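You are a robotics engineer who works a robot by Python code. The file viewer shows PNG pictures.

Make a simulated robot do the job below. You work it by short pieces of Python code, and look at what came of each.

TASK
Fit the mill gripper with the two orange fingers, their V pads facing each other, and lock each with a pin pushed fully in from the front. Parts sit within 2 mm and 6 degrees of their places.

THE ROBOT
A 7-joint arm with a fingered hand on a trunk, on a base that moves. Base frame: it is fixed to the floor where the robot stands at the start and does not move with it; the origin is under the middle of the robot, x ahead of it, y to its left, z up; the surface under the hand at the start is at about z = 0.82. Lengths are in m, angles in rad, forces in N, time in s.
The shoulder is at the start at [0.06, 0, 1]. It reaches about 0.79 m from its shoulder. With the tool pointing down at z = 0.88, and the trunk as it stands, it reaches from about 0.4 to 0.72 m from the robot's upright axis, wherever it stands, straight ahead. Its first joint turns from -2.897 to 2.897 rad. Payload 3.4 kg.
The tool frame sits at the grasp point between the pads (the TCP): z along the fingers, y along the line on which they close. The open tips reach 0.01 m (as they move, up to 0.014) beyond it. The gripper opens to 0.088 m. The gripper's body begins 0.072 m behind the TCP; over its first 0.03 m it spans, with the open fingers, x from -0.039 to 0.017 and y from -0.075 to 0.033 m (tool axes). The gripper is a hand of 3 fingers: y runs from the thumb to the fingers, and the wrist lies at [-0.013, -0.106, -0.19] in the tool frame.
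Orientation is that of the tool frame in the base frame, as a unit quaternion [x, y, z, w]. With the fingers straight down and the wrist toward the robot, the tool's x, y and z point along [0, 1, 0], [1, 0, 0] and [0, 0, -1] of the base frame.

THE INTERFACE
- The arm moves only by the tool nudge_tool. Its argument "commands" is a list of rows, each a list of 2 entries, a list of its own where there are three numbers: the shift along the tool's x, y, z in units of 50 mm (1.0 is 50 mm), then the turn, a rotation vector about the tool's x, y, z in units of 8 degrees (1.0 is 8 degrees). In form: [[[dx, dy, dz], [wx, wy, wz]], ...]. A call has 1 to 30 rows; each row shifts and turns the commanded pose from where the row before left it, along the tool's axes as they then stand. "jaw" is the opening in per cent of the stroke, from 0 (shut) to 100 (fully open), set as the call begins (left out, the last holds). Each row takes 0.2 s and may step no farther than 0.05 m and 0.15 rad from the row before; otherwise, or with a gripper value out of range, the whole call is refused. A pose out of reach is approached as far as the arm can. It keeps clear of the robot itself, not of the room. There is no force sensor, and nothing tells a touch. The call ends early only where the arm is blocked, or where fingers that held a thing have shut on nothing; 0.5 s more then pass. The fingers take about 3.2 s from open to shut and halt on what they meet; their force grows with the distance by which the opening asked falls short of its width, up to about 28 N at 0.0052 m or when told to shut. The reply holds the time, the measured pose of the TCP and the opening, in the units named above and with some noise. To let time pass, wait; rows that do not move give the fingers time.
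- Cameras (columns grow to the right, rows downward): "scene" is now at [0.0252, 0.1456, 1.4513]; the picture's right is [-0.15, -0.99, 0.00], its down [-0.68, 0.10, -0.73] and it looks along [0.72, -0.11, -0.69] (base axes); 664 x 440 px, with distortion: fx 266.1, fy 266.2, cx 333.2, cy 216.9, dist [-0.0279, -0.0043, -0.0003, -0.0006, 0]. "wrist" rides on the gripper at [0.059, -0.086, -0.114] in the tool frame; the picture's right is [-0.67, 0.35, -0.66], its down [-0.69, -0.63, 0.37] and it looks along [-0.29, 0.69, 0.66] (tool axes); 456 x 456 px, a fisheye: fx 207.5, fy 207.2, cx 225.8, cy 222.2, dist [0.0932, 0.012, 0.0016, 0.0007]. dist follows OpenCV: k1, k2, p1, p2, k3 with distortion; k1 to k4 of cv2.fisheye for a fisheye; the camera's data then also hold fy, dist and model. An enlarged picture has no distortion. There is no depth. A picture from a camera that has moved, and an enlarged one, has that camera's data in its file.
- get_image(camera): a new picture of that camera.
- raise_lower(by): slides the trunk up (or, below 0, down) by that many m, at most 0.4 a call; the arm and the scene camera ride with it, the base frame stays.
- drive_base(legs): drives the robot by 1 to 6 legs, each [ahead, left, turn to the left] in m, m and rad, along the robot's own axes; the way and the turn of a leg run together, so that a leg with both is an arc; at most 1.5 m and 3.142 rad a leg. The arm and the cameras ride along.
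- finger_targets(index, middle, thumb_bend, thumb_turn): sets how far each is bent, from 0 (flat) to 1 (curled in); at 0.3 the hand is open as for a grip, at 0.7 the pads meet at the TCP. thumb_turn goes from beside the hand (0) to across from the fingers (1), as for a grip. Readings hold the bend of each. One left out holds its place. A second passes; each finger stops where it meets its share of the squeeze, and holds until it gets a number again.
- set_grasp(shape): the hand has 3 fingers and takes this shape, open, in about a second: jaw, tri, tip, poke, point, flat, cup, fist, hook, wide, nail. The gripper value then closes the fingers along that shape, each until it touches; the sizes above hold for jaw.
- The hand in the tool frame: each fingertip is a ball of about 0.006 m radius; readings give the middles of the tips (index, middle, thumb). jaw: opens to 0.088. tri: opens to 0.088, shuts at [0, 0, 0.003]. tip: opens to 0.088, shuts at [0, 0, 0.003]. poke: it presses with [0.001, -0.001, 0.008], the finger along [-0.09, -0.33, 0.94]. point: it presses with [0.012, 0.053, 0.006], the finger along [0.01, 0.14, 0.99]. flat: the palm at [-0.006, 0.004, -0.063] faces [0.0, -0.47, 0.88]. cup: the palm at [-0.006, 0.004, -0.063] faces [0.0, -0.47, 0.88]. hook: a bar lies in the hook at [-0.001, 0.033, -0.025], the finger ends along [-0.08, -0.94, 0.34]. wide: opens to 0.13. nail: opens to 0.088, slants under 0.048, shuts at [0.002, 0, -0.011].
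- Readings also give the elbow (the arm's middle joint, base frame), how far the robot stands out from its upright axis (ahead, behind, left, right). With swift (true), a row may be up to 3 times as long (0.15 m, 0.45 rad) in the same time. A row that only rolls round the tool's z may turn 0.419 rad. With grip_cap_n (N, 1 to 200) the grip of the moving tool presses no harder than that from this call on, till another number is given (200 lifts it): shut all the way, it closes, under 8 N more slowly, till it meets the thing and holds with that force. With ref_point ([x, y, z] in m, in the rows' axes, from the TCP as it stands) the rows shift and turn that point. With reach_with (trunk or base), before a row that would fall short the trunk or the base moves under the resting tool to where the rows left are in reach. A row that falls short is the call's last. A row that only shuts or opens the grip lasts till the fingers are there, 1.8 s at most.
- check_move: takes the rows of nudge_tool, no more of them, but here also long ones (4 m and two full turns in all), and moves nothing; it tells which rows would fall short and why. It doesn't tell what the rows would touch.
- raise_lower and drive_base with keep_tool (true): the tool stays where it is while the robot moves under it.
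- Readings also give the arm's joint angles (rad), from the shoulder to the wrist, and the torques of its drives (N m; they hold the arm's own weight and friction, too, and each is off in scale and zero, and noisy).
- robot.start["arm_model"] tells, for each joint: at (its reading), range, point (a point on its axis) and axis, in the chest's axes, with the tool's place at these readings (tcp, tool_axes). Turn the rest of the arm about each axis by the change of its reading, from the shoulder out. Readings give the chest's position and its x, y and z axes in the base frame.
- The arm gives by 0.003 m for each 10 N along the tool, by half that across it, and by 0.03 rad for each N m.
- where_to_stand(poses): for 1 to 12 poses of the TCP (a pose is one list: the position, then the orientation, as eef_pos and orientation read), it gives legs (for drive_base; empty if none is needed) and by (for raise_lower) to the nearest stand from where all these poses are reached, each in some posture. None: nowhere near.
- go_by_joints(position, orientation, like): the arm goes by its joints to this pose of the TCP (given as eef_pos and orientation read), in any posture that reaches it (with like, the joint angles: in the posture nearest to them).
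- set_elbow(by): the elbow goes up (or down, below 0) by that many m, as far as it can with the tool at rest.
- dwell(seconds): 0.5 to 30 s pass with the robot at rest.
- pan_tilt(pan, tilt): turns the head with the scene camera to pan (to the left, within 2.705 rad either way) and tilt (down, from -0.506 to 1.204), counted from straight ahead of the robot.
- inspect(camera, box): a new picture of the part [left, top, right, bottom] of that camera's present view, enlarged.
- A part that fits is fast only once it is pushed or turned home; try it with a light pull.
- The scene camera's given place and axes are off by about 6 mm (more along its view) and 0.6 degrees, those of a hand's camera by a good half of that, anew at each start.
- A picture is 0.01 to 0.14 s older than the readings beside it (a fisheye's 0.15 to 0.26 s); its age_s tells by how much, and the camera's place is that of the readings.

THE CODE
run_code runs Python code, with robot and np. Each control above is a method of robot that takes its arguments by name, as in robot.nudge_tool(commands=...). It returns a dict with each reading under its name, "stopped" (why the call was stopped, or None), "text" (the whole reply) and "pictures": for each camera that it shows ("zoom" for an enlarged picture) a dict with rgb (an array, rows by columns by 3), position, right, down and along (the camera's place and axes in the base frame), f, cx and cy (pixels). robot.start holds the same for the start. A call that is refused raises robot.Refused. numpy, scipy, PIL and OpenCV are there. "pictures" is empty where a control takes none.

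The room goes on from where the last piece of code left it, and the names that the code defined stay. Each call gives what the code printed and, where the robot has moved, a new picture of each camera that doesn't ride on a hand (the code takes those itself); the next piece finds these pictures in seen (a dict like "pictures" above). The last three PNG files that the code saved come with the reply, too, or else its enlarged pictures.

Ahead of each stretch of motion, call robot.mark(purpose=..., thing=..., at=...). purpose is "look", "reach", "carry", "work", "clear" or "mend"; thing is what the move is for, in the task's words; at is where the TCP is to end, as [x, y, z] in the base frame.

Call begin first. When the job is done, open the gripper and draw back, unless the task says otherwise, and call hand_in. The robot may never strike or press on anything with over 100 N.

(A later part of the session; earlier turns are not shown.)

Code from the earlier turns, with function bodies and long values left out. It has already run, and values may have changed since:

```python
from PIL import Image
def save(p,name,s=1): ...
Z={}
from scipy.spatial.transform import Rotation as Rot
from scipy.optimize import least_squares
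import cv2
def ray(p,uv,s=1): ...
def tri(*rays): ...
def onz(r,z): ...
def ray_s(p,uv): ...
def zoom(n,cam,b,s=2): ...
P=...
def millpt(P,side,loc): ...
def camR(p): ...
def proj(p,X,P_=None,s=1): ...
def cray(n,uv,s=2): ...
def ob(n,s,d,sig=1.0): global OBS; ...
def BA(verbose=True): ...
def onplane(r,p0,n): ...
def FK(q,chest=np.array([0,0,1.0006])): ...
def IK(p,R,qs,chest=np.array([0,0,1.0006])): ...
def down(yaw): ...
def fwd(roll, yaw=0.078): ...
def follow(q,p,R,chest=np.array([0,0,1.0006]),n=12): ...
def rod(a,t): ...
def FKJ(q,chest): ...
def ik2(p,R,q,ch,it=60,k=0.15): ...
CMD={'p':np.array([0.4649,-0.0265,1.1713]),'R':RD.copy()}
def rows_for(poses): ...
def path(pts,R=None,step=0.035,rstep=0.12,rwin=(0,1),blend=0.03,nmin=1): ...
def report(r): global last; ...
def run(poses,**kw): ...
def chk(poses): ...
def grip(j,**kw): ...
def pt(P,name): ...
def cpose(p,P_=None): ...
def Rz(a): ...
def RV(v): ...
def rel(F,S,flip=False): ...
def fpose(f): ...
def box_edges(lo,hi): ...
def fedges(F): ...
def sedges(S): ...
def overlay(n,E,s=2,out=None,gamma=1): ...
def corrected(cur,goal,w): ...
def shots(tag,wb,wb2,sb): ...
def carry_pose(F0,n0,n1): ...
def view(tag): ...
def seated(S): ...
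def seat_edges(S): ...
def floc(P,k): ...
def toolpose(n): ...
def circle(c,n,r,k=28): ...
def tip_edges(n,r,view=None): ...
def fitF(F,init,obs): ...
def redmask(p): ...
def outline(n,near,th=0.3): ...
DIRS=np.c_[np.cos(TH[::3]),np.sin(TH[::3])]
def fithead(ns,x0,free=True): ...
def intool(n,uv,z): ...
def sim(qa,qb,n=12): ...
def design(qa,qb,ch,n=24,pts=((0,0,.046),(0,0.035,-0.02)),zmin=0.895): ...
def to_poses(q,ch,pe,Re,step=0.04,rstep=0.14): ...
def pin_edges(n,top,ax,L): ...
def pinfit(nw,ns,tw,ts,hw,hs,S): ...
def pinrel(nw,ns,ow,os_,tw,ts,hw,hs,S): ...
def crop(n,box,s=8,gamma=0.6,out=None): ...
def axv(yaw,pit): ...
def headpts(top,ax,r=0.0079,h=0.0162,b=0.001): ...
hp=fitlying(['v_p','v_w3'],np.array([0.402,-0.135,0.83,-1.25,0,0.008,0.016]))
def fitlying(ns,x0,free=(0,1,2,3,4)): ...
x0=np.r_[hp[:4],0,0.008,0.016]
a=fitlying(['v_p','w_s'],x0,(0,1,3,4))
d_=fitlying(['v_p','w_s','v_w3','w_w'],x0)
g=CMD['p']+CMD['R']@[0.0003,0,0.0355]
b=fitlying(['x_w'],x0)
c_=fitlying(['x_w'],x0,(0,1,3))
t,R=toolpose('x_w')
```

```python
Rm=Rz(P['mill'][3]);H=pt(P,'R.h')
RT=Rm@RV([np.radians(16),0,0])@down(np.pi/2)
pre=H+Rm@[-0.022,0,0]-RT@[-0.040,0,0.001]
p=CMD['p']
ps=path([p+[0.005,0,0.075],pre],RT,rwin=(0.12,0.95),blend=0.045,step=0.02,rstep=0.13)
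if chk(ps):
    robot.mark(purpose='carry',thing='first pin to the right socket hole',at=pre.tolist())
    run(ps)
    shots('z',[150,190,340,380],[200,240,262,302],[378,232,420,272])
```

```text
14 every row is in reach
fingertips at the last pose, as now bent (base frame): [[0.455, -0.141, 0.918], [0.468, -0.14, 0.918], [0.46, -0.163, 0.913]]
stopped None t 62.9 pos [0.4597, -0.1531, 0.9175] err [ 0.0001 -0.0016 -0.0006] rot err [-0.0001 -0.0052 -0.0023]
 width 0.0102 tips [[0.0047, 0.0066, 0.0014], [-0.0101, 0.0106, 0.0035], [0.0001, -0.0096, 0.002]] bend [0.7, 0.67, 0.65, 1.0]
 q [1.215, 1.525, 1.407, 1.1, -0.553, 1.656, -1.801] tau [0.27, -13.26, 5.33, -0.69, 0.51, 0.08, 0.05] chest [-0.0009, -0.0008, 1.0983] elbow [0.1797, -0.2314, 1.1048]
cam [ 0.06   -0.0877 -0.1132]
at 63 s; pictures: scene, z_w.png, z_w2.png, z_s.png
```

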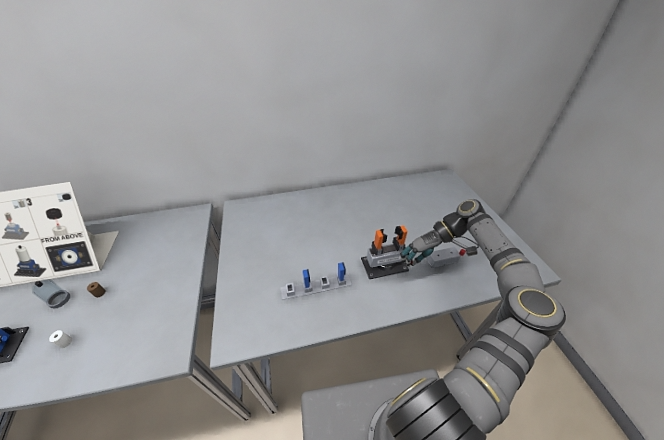

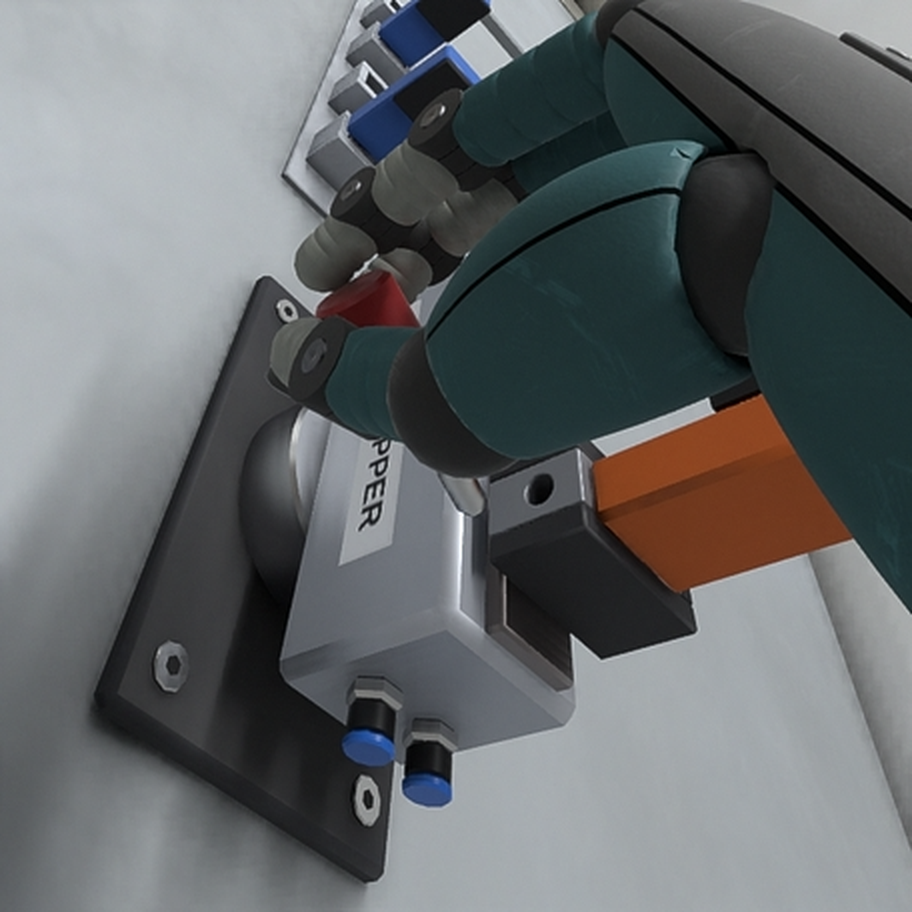

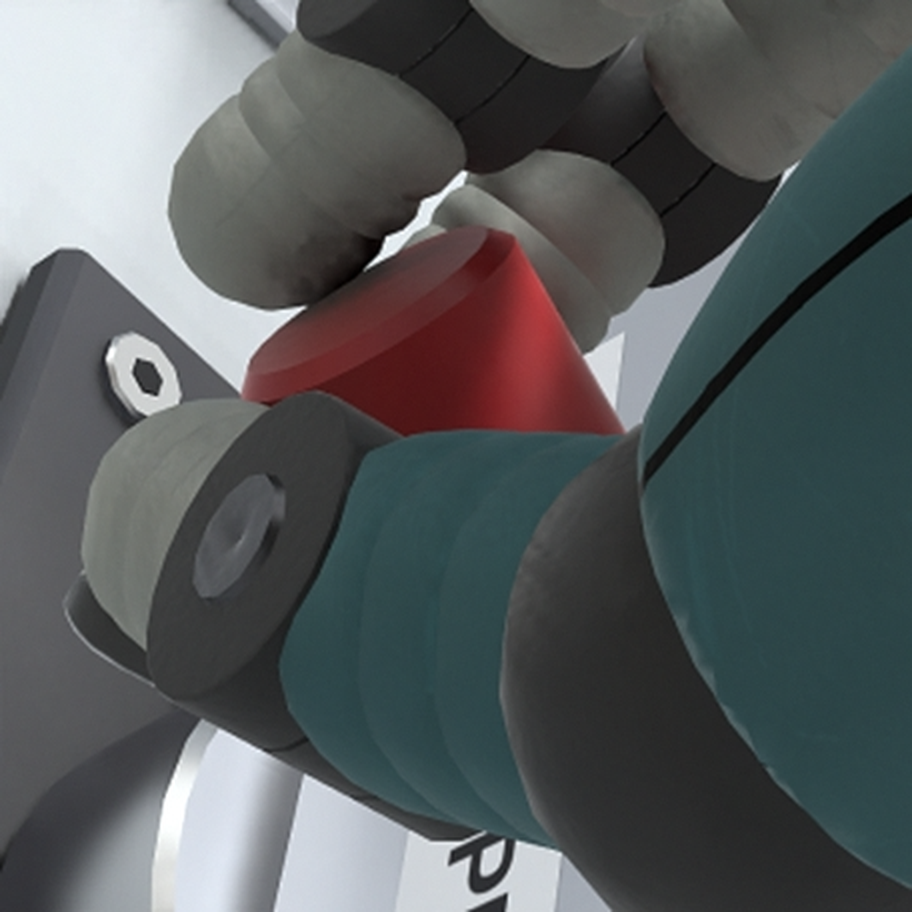

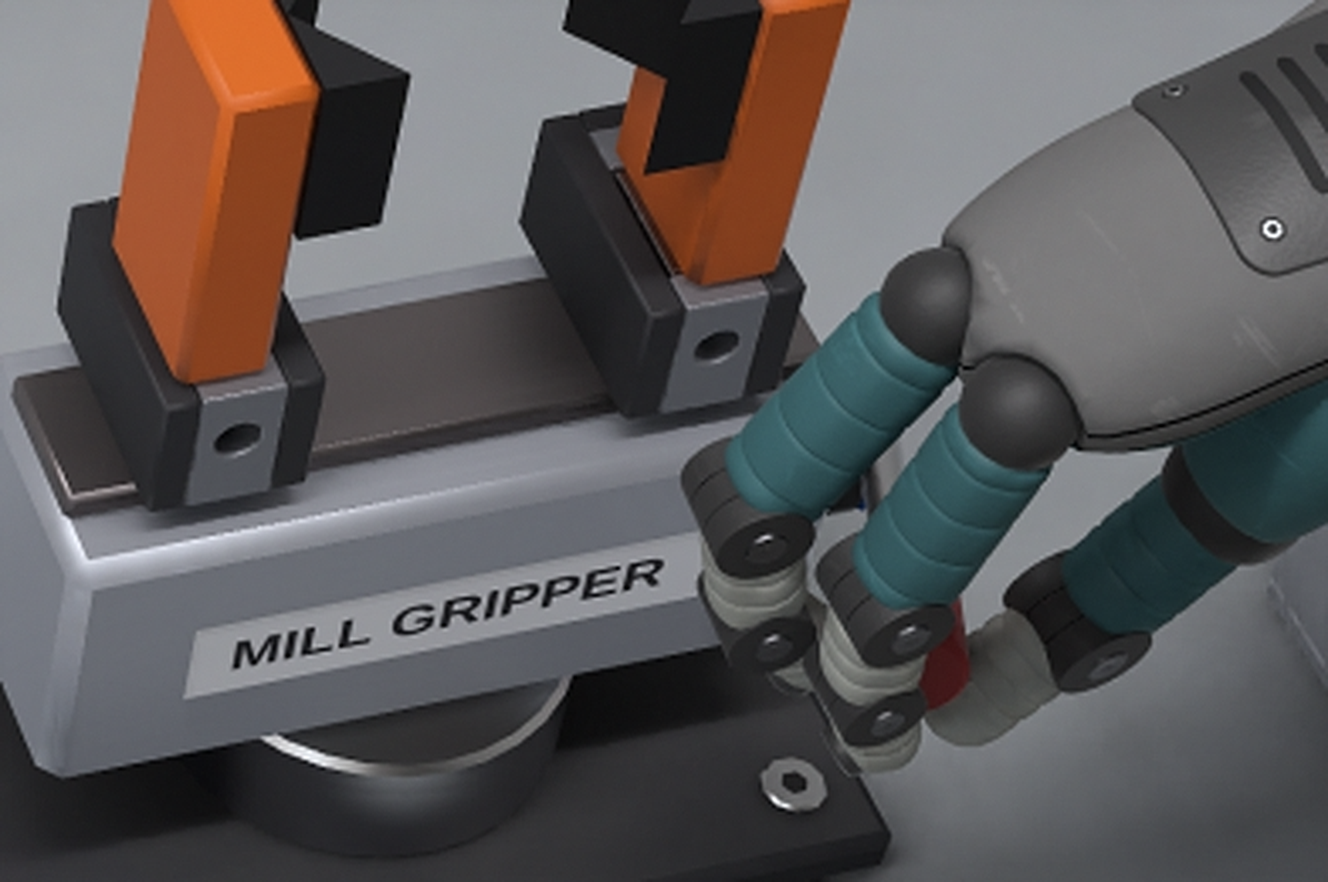

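```python
zoom('z_w3','wrist',[235,280,300,345],2);zoom('z_s2','scene',[392,240,418,268],2);crop('z_s2',[600,300,1000,800],s=4);print(last['text'])
```

```text
clock: 62.9
eef_pos: [0.4597, -0.1531, 0.9175]
orientation: [-0.04, 0.99, 0.139, -0.003]
gripper_width: 0.0102
shape: jaw
bend: [0.7, 0.67, 0.65, 1.0]
fingertips: [[0.0047, 0.0066, 0.0014], [-0.0101, 0.0106, 0.0035], [0.0001, -0.0096, 0.002]]
joint angles: [1.215, 1.525, 1.407, 1.1, -0.553, 1.656, -1.801]
joint torques: [0.27, -13.26, 5.33, -0.69, 0.51, 0.08, 0.05]
elbow: [0.1797, -0.2314, 1.1048]
joints allow a turn about the tool's z of: [5.236, -1.047]
trunk travel left (down, up): [-0.573, 0.017]
robot x, y, heading: [-0.0019, -0.0015, 0.002]
stands out: [0.527, 0.245, 0.237, 0.356]
chest position: [-0.0009, -0.0008, 1.0983]
chest axes: [[1.0, 0.0, 0.0002], [0.0, 1.0, 0.0002], [-0.0002, -0.0002, 1.0]]
head pan, tilt: [-0.152, 0.757]
at 63 s; pictures: z_w3.png, z_s2.png, z_s2_c.png
```

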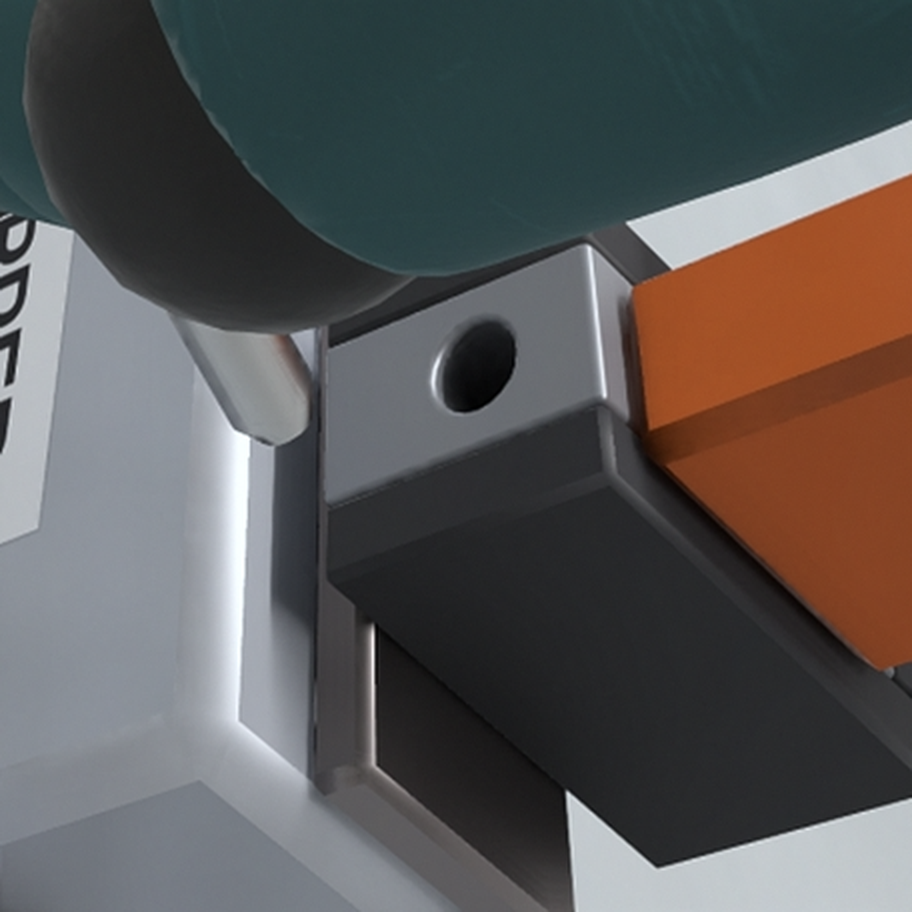

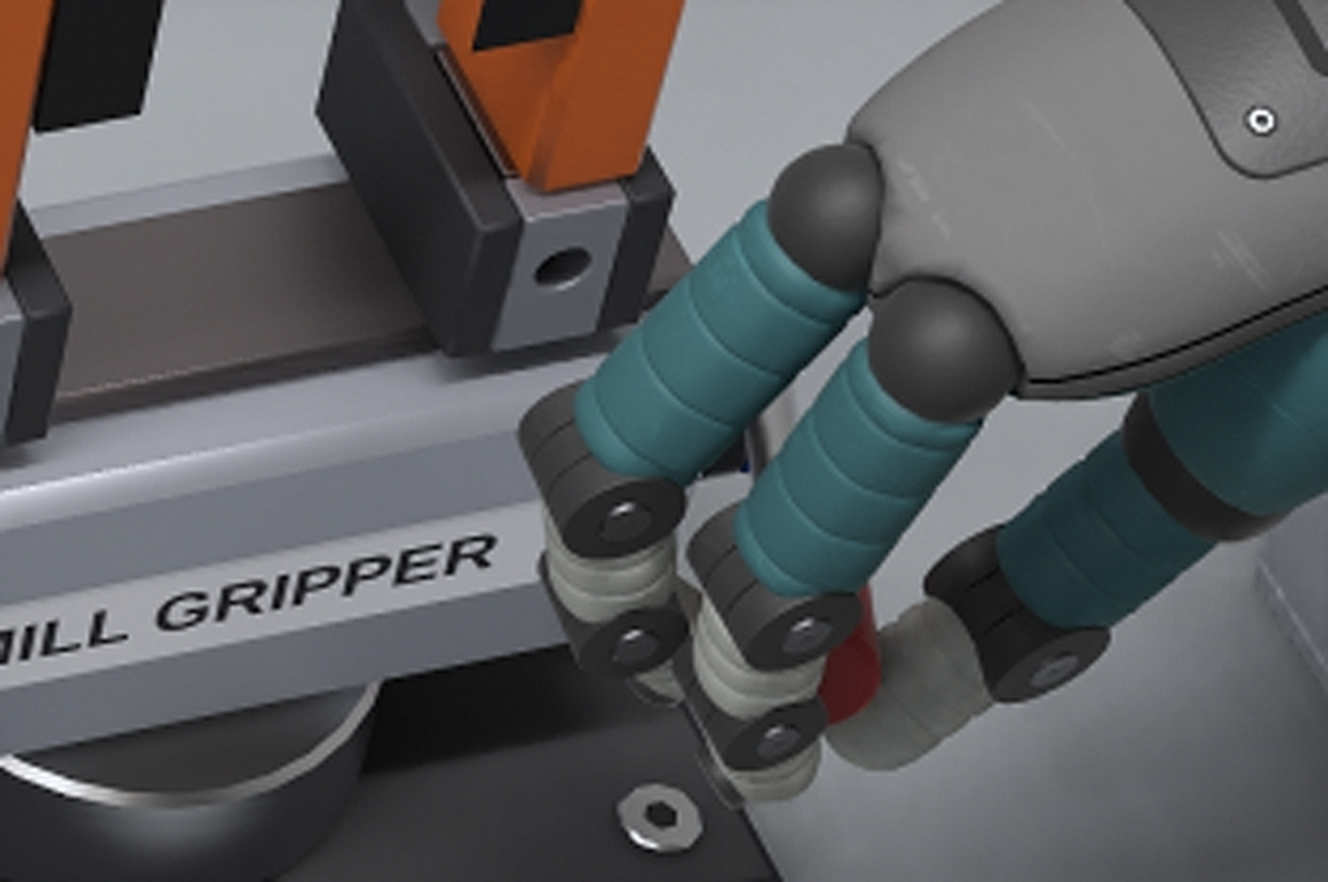

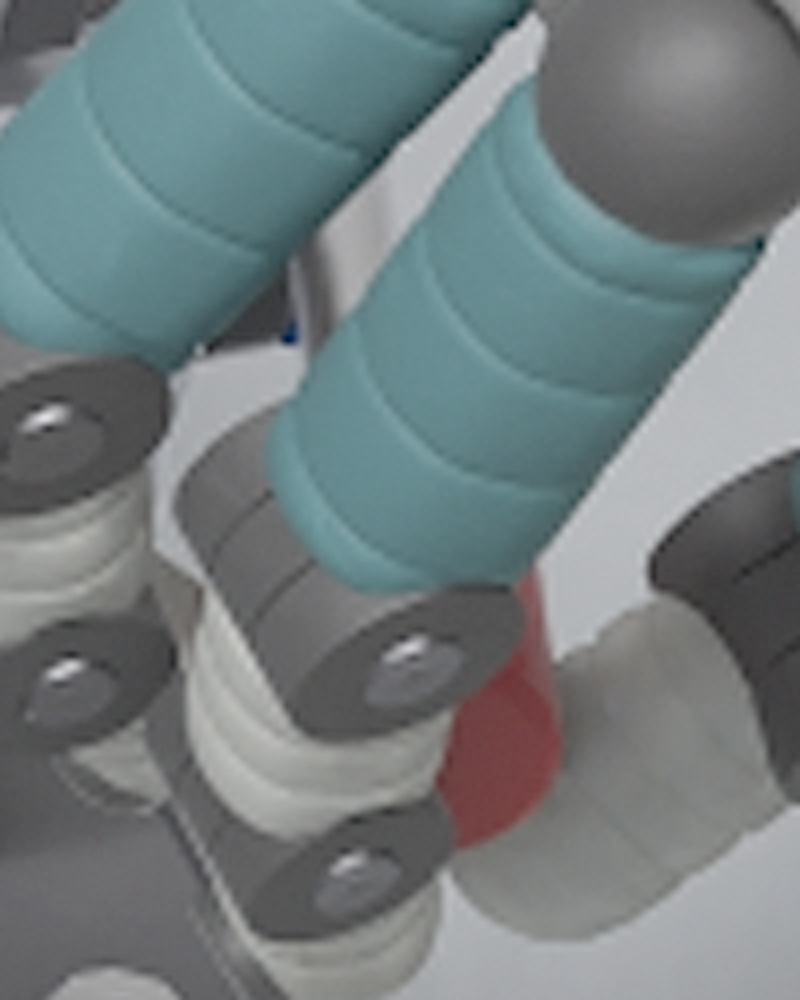

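```python
view('z')
ob('z_w3',2,{'R.h':(475,364),'R.fl':(588,242),'R.fr':(602,403),'R.dl':(327,347),'R.dr':(326,505)})
ob('z_w',2,{'sFR':(173,665)});ob('z_w2',2,{'sFL':(146,375)})
ob('z_s',2,{'R.h':(717,346),'L.h':(238,439),'sFR':(795,782)});ob('z_s2',2,{'R.h':(564,268)})
BA(False);print(P['vz'])
def rayax(n,uv,top,ax):
    o,d=cray(n,uv);c=np.cross(d,ax);return abs(np.dot(top-o,c))/np.linalg.norm(c)
def rim(n,uv,c,ax,r):
    X=np.array([a for a,b in circle(c,ax,r,180)]);o,d=cray(n,uv);return np.linalg.norm(np.cross(X-o,d),axis=1).min()
def fitpin(x0,pts,edges,rims=()):
    def res(x):
        top=x[:3];ax=axv(x[3],x[4]);r=[]
        for n,uv,s,w in pts:
            o,d=cray(n,uv);r+=list(w*np.cross(top+ax*s-o,d))
        for n,uv,rad,w in edges: r.append(w*(rayax(n,uv,top,ax)-rad))
        for n,uv,s,rad,w in rims: r.append(w*rim(n,uv,top+ax*s,ax,rad))
        return np.array(r)*1000
    o=least_squares(res,x0,x_scale=[.001]*3+[.02]*2);print('res mm',o.fun.round(2));top=o.x[:3];ax=axv(*o.x[3:]);return top+ax*0.0448,top,ax
t,R=toolpose('z_w3');Rm=Rz(P['mill'][3]);H=pt(P,'R.h')
tip,top,ax=fitpin(np.r_[t+R@[0.002,0.003,0.001],-0.35,0],[('z_w2',(372,302),0,1),('z_w3',(272,402),0.0448,0.7)],
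  [('z_w3',(175,321),.0029,1),('z_w3',(233,424),.0029,1),('z_w3',(296,346),.0029,1),('z_w2',(530,265),.008,1),('z_w2',(612,415),.008,1),('z_s2',(749,460),.0029,.7),('z_s2',(795,402),.0029,.7),('z_s2',(871,600),.008,.7),('z_s2',(879,655),.008,.7)],[('z_s2',(845,719),0.001,0.008,.5)])
print('tip',(tip-H)@Rm*1000,'top',(top-H)@Rm*1000,'ax',ax@Rm,'tool',(top-t)@R,(tip-t)@R,ax@R)
tin,topin,ain=(tip-t)@R,(top-t)@R,ax@R
ch=np.array(last['chest position']);qn=np.array(last['joint angles'])
w=np.cross(ax,Rm[:,0]);w*=np.arcsin(np.linalg.norm(w))/np.linalg.norm(w);R0=RV(w)@R
for roll in (0,-8,-16,-24,-32):
    Rg=RV(Rm[:,0]*np.radians(roll))@R0
    for dz in (0,0.015):
      for dd in (-0.005,0.018,0.028):
        q,e,J=ik2(H+Rm@[dd,0,0]-Rg@tin,Rg,qn.copy(),ch+[0,0,dz]);
        if dz==0 or e>1e-3: print(roll,dz,dd,(Rg[:,2]@Rm).round(2),q.round(2),round(e,4))
for n in ('z_w2','z_w3','z_s2'): overlay(n,pin_edges(n,top,ax,0.0448))
```

```text
rms 0.7006772092434108 [('j_w2', 'R.ibr', array([2.8, 1.6])), ('c_w2', 'L.ibl', array([ 1.7, -2.7])), ('c_w', 'F1c.rb', array([-2.7,  1.3])), ('j_w2', 'R.br', array([-2.2, -1.9]))]
[ 0.      0.0008  0.0009 -0.0012  0.0008 -0.0004]
res mm [ 0.09 -0.13 -0.13 -0.02  0.14  0.16 -0.11 -0.04 -0.01 -0.   -0.18 -0.1   0.03 -0.02 -0.02  0.06]
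tip [-20.0919 -15.3888  -1.05  ] top [-61.8043   0.3958   3.1881] ax [ 0.9311 -0.3523 -0.0946] tool [ 0.0001  0.0028 -0.0034] [-0.0416 -0.0135 -0.0035] [-0.931  -0.3651 -0.0003]
0 0 -0.005 [-0.    0.27 -0.96] [ 0.89  1.4   1.02  0.75 -0.3   1.88 -2.28] 0.0
0 0 0.018 [-0.    0.27 -0.96] [ 0.64  1.54  0.97  0.27 -0.29  2.01 -2.34] 0.0673
0 0 0.028 [-0.    0.27 -0.96] [ 0.62  1.55  1.03  0.23 -0.34  2.01 -2.32] 0.0198
0 0.015 0.018 [-0.    0.27 -0.96] [ 0.64  1.57  0.98  0.25 -0.31  2.01 -2.36] 0.0561
0 0.015 0.028 [-0.    0.27 -0.96] [ 0.51  1.64  1.02  0.03 -0.37  2.01 -2.39] 0.0209
-8 0 -0.005 [-0.    0.14 -0.99] [ 0.93  1.32  1.03  0.91 -0.38  1.76 -2.22] 0.0
-8 0 0.018 [-0.    0.14 -0.99] [ 0.79  1.38  0.98  0.66 -0.36  1.85 -2.25] 0.0
-8 0 0.028 [-0.    0.14 -0.99] [ 0.7   1.44  0.97  0.49 -0.36  1.92 -2.27] 0.0
-16 0 -0.005 [-0. -0. -1.] [ 0.95  1.24  1.03  1.05 -0.45  1.66 -2.15] 0.0
-16 0 0.018 [-0. -0. -1.] [ 0.83  1.29  0.99  0.85 -0.44  1.73 -2.18] 0.0
-16 0 0.028 [-0. -0. -1.] [ 0.77  1.32  0.97  0.73 -0.43  1.77 -2.2 ] 0.0
-24 0 -0.005 [-0.   -0.14 -0.99] [ 0.96  1.17  1.03  1.16 -0.53  1.57 -2.07] 0.0
-24 0 0.018 [-0.   -0.14 -0.99] [ 0.85  1.22  0.98  0.98 -0.51  1.63 -2.1 ] 0.0
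-24 0 0.028 [-0.   -0.14 -0.99] [ 0.79  1.24  0.96  0.89 -0.51  1.66 -2.12] 0.0
-32 0 -0.005 [-0.   -0.28 -0.96] [ 0.95  1.11  1.02  1.26 -0.61  1.5  -1.99] 0.0
-32 0 0.018 [-0.   -0.28 -0.96] [ 0.84  1.15  0.97  1.09 -0.59  1.55 -2.02] 0.0
-32 0 0.028 [-0.   -0.28 -0.96] [ 0.79  1.17  0.95  1.01 -0.58  1.58 -2.03] 0.0
at 63 s; pictures: z_w2_o.png, z_w3_o.png, z_s2_o.png
```

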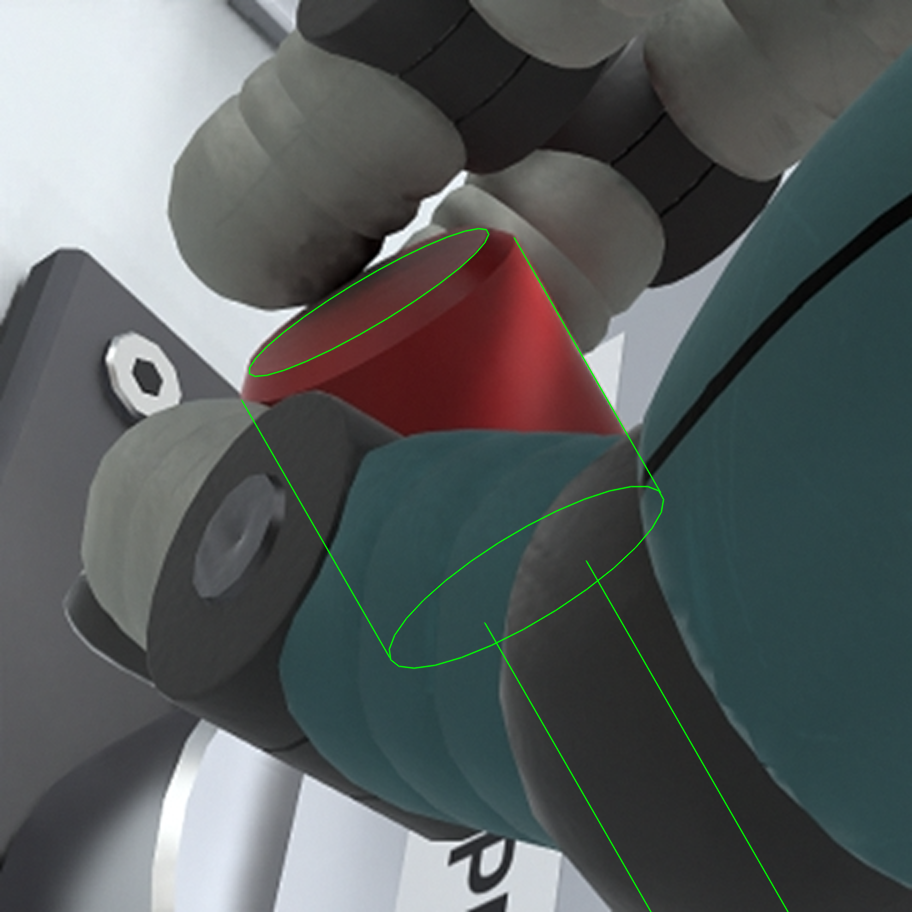

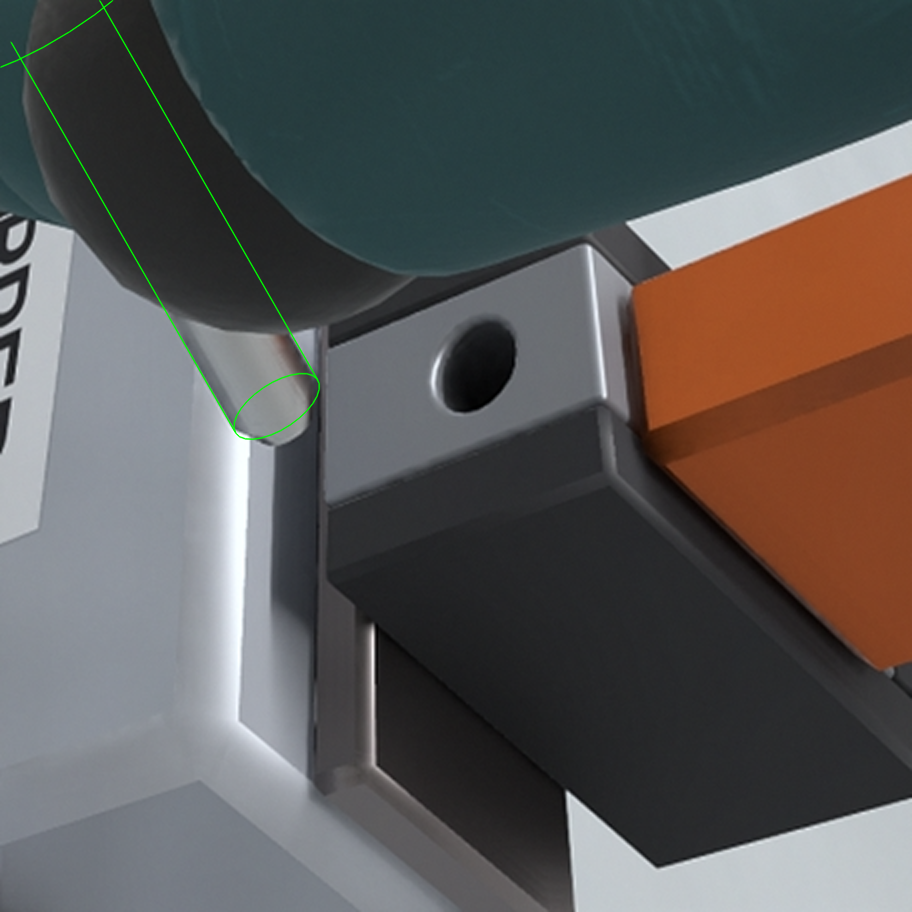

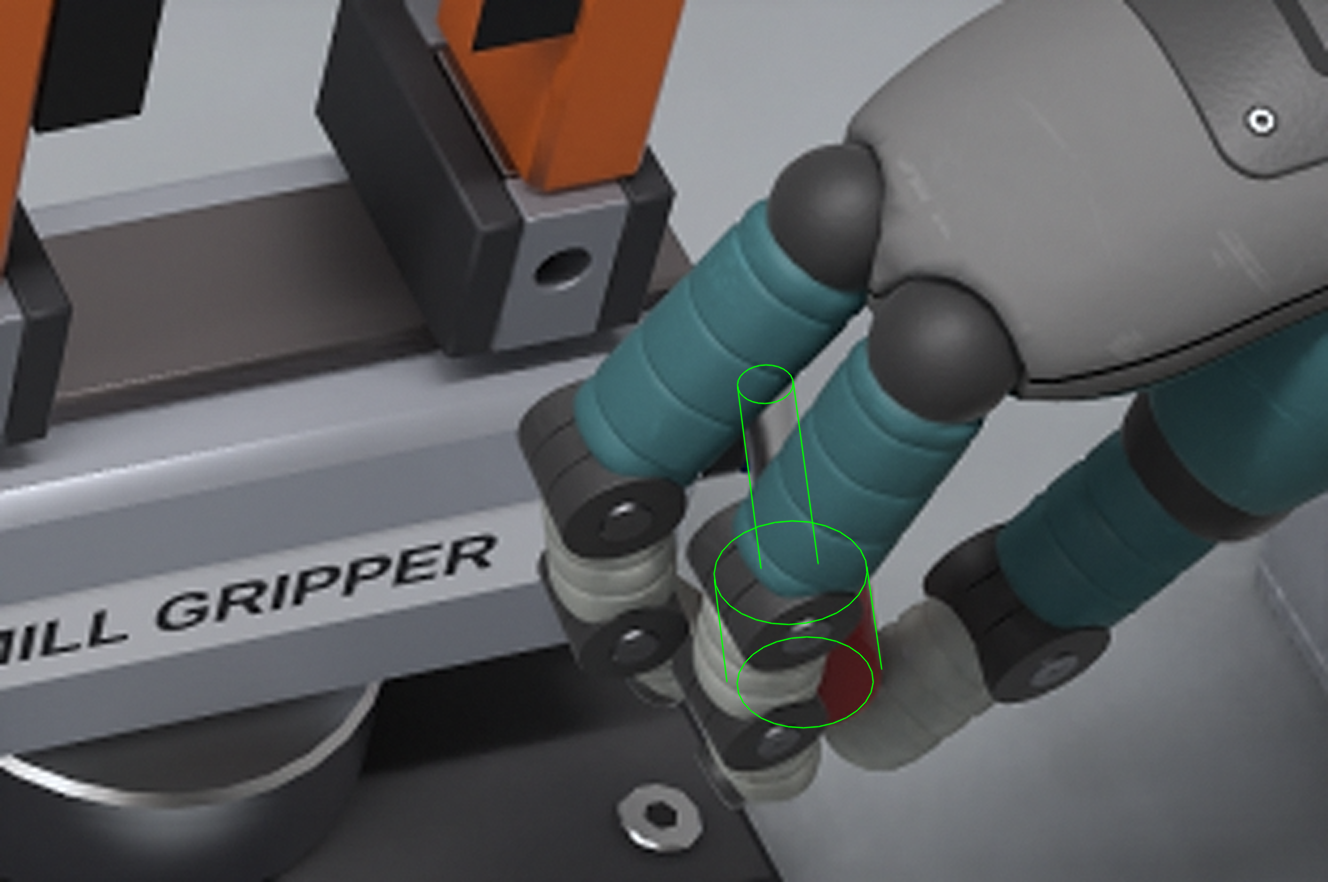

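```python
wt=Rot.from_matrix(RV(Rm[:,0]*np.radians(-5))@RV(w)).as_rotvec()
p,Rg=corrected(tip,H+Rm@[-0.0085,0,0],-wt)
ps=path([p],Rg,step=0.008,rstep=0.1)
if chk(ps+[(p+Rm@[0.026,0,0],Rg)]):
    run(ps)
def shots2(tag):
    zoom(tag+'_w','wrist',[150,190,340,380],2);zoom(tag+'_w2','wrist',[200,240,262,302],2);zoom(tag+'_w3','wrist',[225,280,290,345],2);zoom(tag+'_s2','scene',[390,238,416,266],2)
    view(tag)
    Image.fromarray(np.concatenate([cv2.resize(Z[tag+k]['rgb'],None,fx=2,fy=2,interpolation=cv2.INTER_CUBIC) for k in('_w','_w2')],1)).save(tag+'_ww.png')
    save(Z[tag+'_w3'],tag+'_w3.png',2);save(Z[tag+'_s2'],tag+'_s2.png',2)
shots2('A')
```

```text
7 every row is in reach
fingertips at the last pose, as now bent (base frame): [[0.487, -0.145, 0.914], [0.499, -0.136, 0.915], [0.499, -0.158, 0.912]]
stopped None t 65.0 pos [0.4687, -0.1505, 0.9141] err [ 0.0002  0.0009 -0.0009] rot err [ 0.0021 -0.0063  0.0014]
 width 0.0063 tips [[0.005, 0.009, 0.0023], [-0.0106, 0.0095, 0.0038], [-0.0006, -0.0122, 0.0026]] bend [0.67, 0.66, 0.67, 1.0]
 q [1.011, 1.501, 1.375, 0.901, -0.661, 1.861, -2.108] tau [0.13, -13.81, 4.81, -0.91, 0.4, 0.26, 0.05] chest [-0.0008, -0.0007, 1.0983] elbow [0.2261, -0.2027, 1.1091]
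at 65 s; pictures: scene, A_ww.png, A_w3.png, A_s2.png
```

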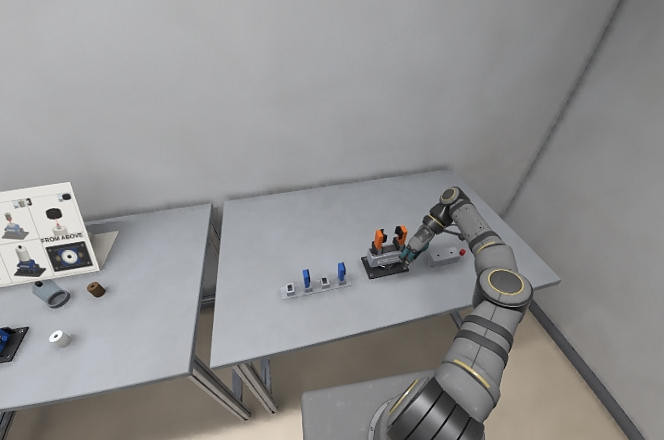

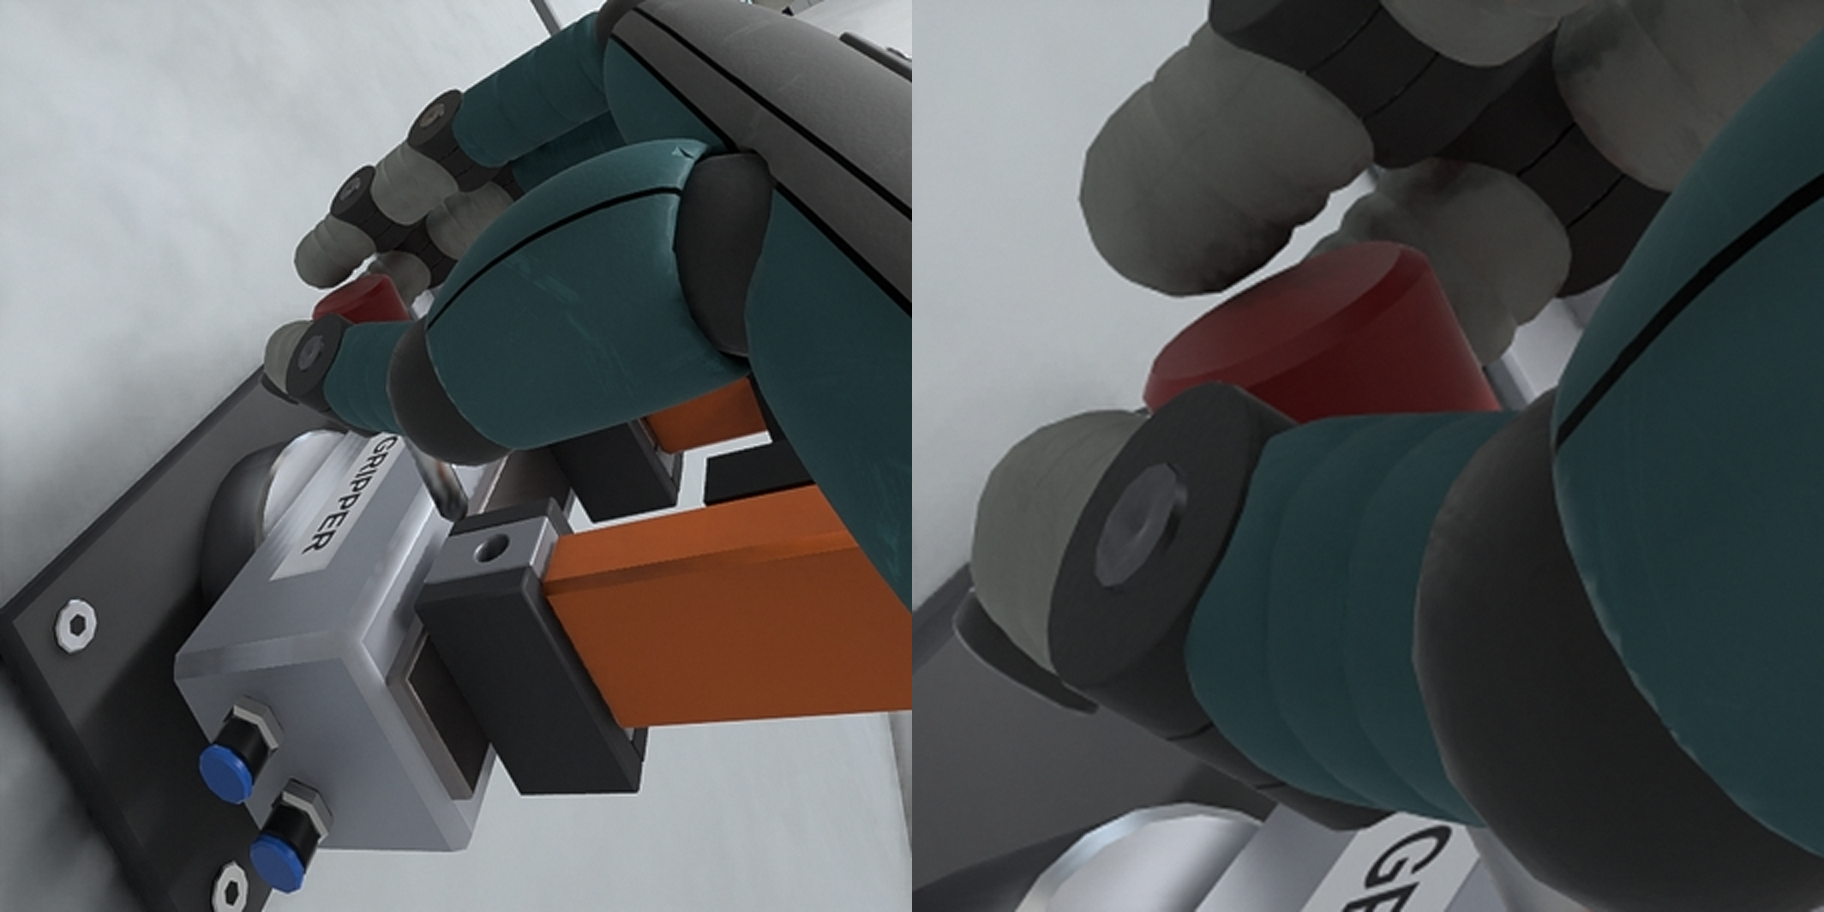

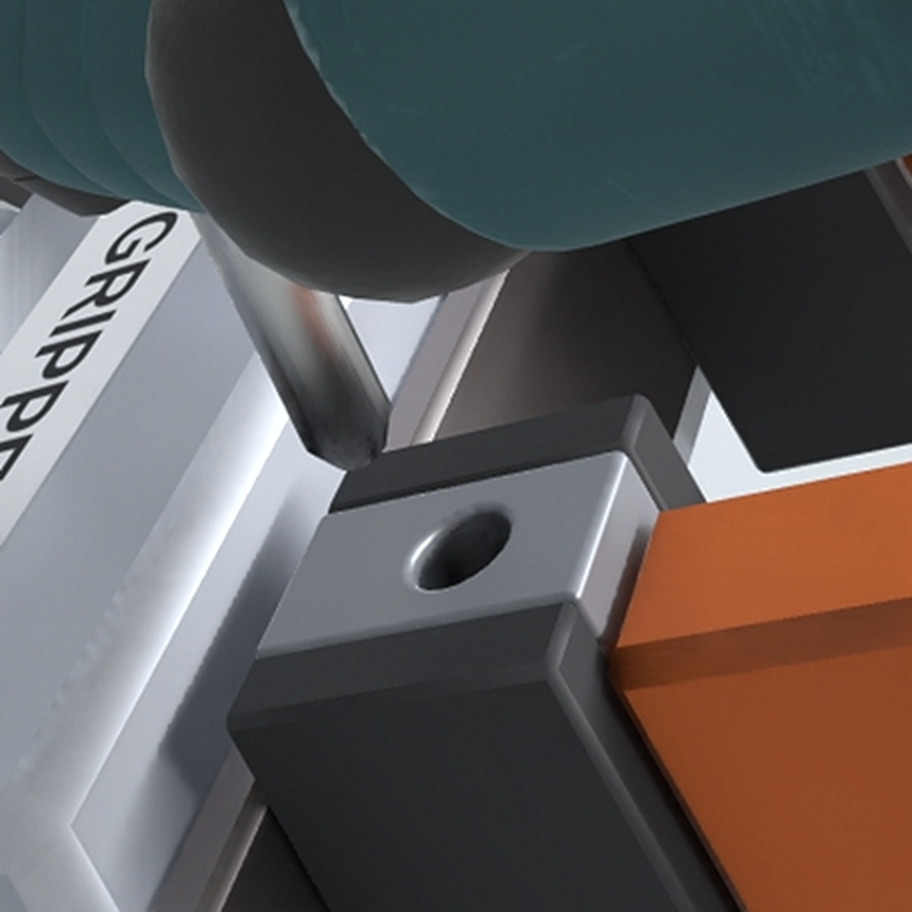

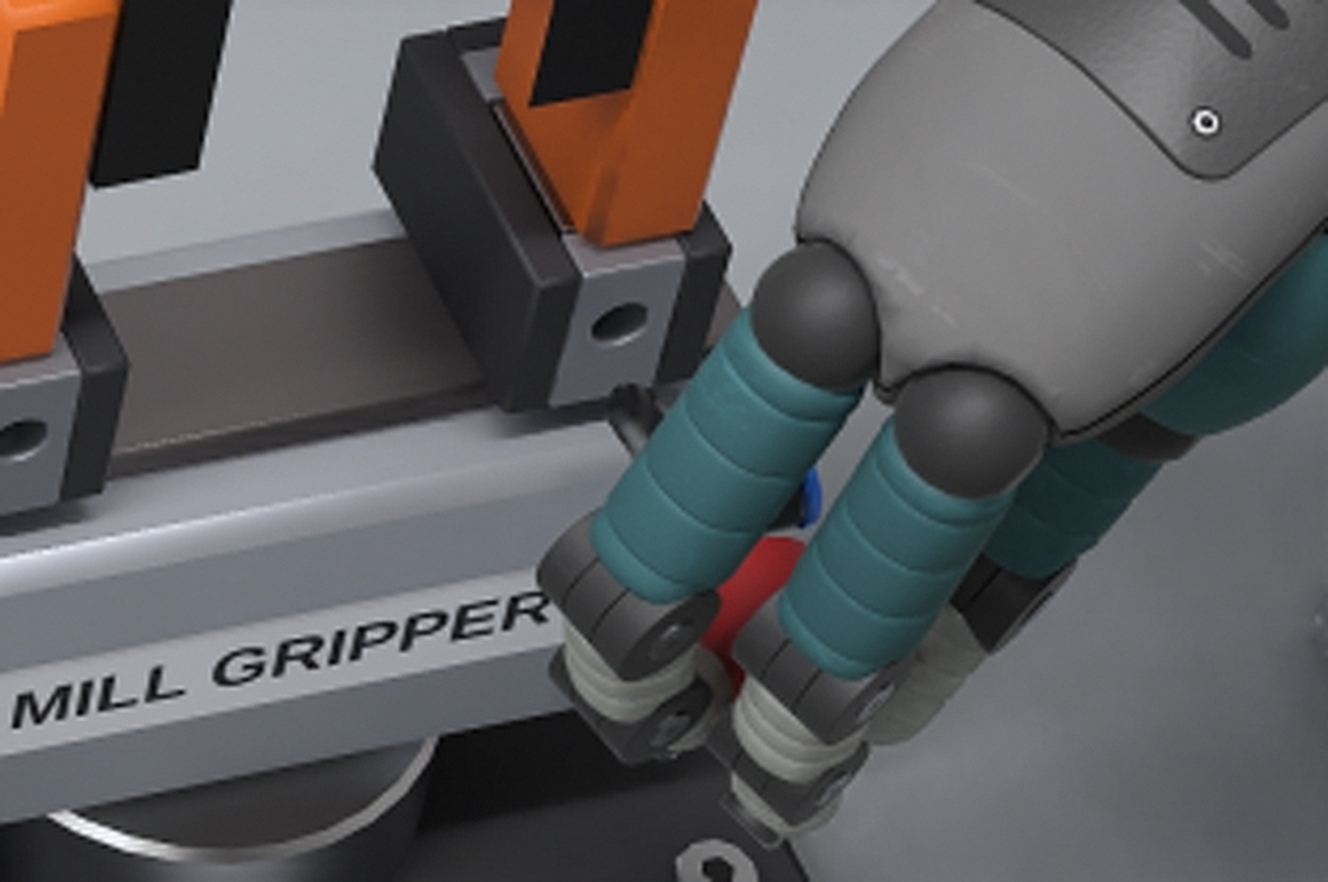

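```python
ob('A_w3',2,{'R.h':(461,548),'R.fl':(626,450),'R.fr':(570,600),'R.dl':(328,514),'R.dr':(256,659)})
ob('A_w',2,{'sFR':(77,626)});ob('A_s2',2,{'R.h':(620,324)})
P['sBR']=np.array([0.571,-0.164]);ob('A_w',2,{'sBR':(232,889)});ob('z_w',2,{'sBR':(368,800)});ob('k_w',2,{'sBR':(193,720)});ob('j_w',2,{'sBR':(160,707)});ob('n_w3',2,{'sBR':(826,693)})
BA(False);print(P['vA'])
t,R=toolpose('A_w3');Rm=Rz(P['mill'][3]);H=pt(P,'R.h');print((t-CMD['p'])*1000,Rot.from_matrix(R@CMD['R'].T).as_rotvec(),proj(Z['A_s2'],H,s=2))
def show(): print('tip',(tip-H)@Rm*1000,'top',(top-H)@Rm*1000,'ax',ax@Rm,'tool',(top-t)@R,(tip-t)@R,ax@R)
tip,top,ax=fitpin(np.r_[t+R@topin,0.08,0],[('A_w2',(364,313),0,1),('A_w3',(347,424),0.0448,0.7),('A_s2',(634,409),0.0448,0.6)],
  [('A_w3',(240,318),.0029,1),('A_w3',(298,433),.0029,1),('A_w3',(341,300),.0029,1),('A_w3',(386,391),.0029,1),('A_w2',(528,280),.008,1),('A_w2',(582,400),.008,1),('A_s2',(626,446),.0029,.6),('A_s2',(730,680),.008,.5)],[('A_s2',(785,537),0.016,0.008,.5)])
show()
for n in ('A_w2','A_w3','A_s2'): overlay(n,pin_edges(n,top,ax,0.0448),gamma=0.7)
```

```text
rms 0.7038048110843241 [('j_w2', 'R.ibr', array([2.8, 1.8])), ('c_w2', 'L.ibl', array([ 1.6, -2.8])), ('c_w', 'F1c.rb', array([-2.7,  1.3])), ('j_w2', 'R.br', array([-2.2, -1.7]))]
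[-0.0001  0.0012 -0.0002 -0.003  -0.0007  0.0006]
[-0.0719 -0.1921 -0.902 ] [-0.001  -0.0071  0.0005] [620.8943 322.4614]
res mm [-0.02 -0.03 -0.04 -0.01 -0.11 -0.16 -0.01  0.16 -0.08  0.13  0.07  0.13  0.15  0.13 -0.07  0.1  -0.12  0.24]
tip [-8.7362  1.7023 -4.0172] top [-53.2914   0.2122   0.4161] ax [ 0.9945  0.0333 -0.099 ] tool [-0.      0.0016 -0.0038] [-0.0417 -0.0141  0.0008] [-0.9305 -0.3512  0.1041]
at 65 s; pictures: A_w2_o.png, A_w3_o.png, A_s2_o.png
```

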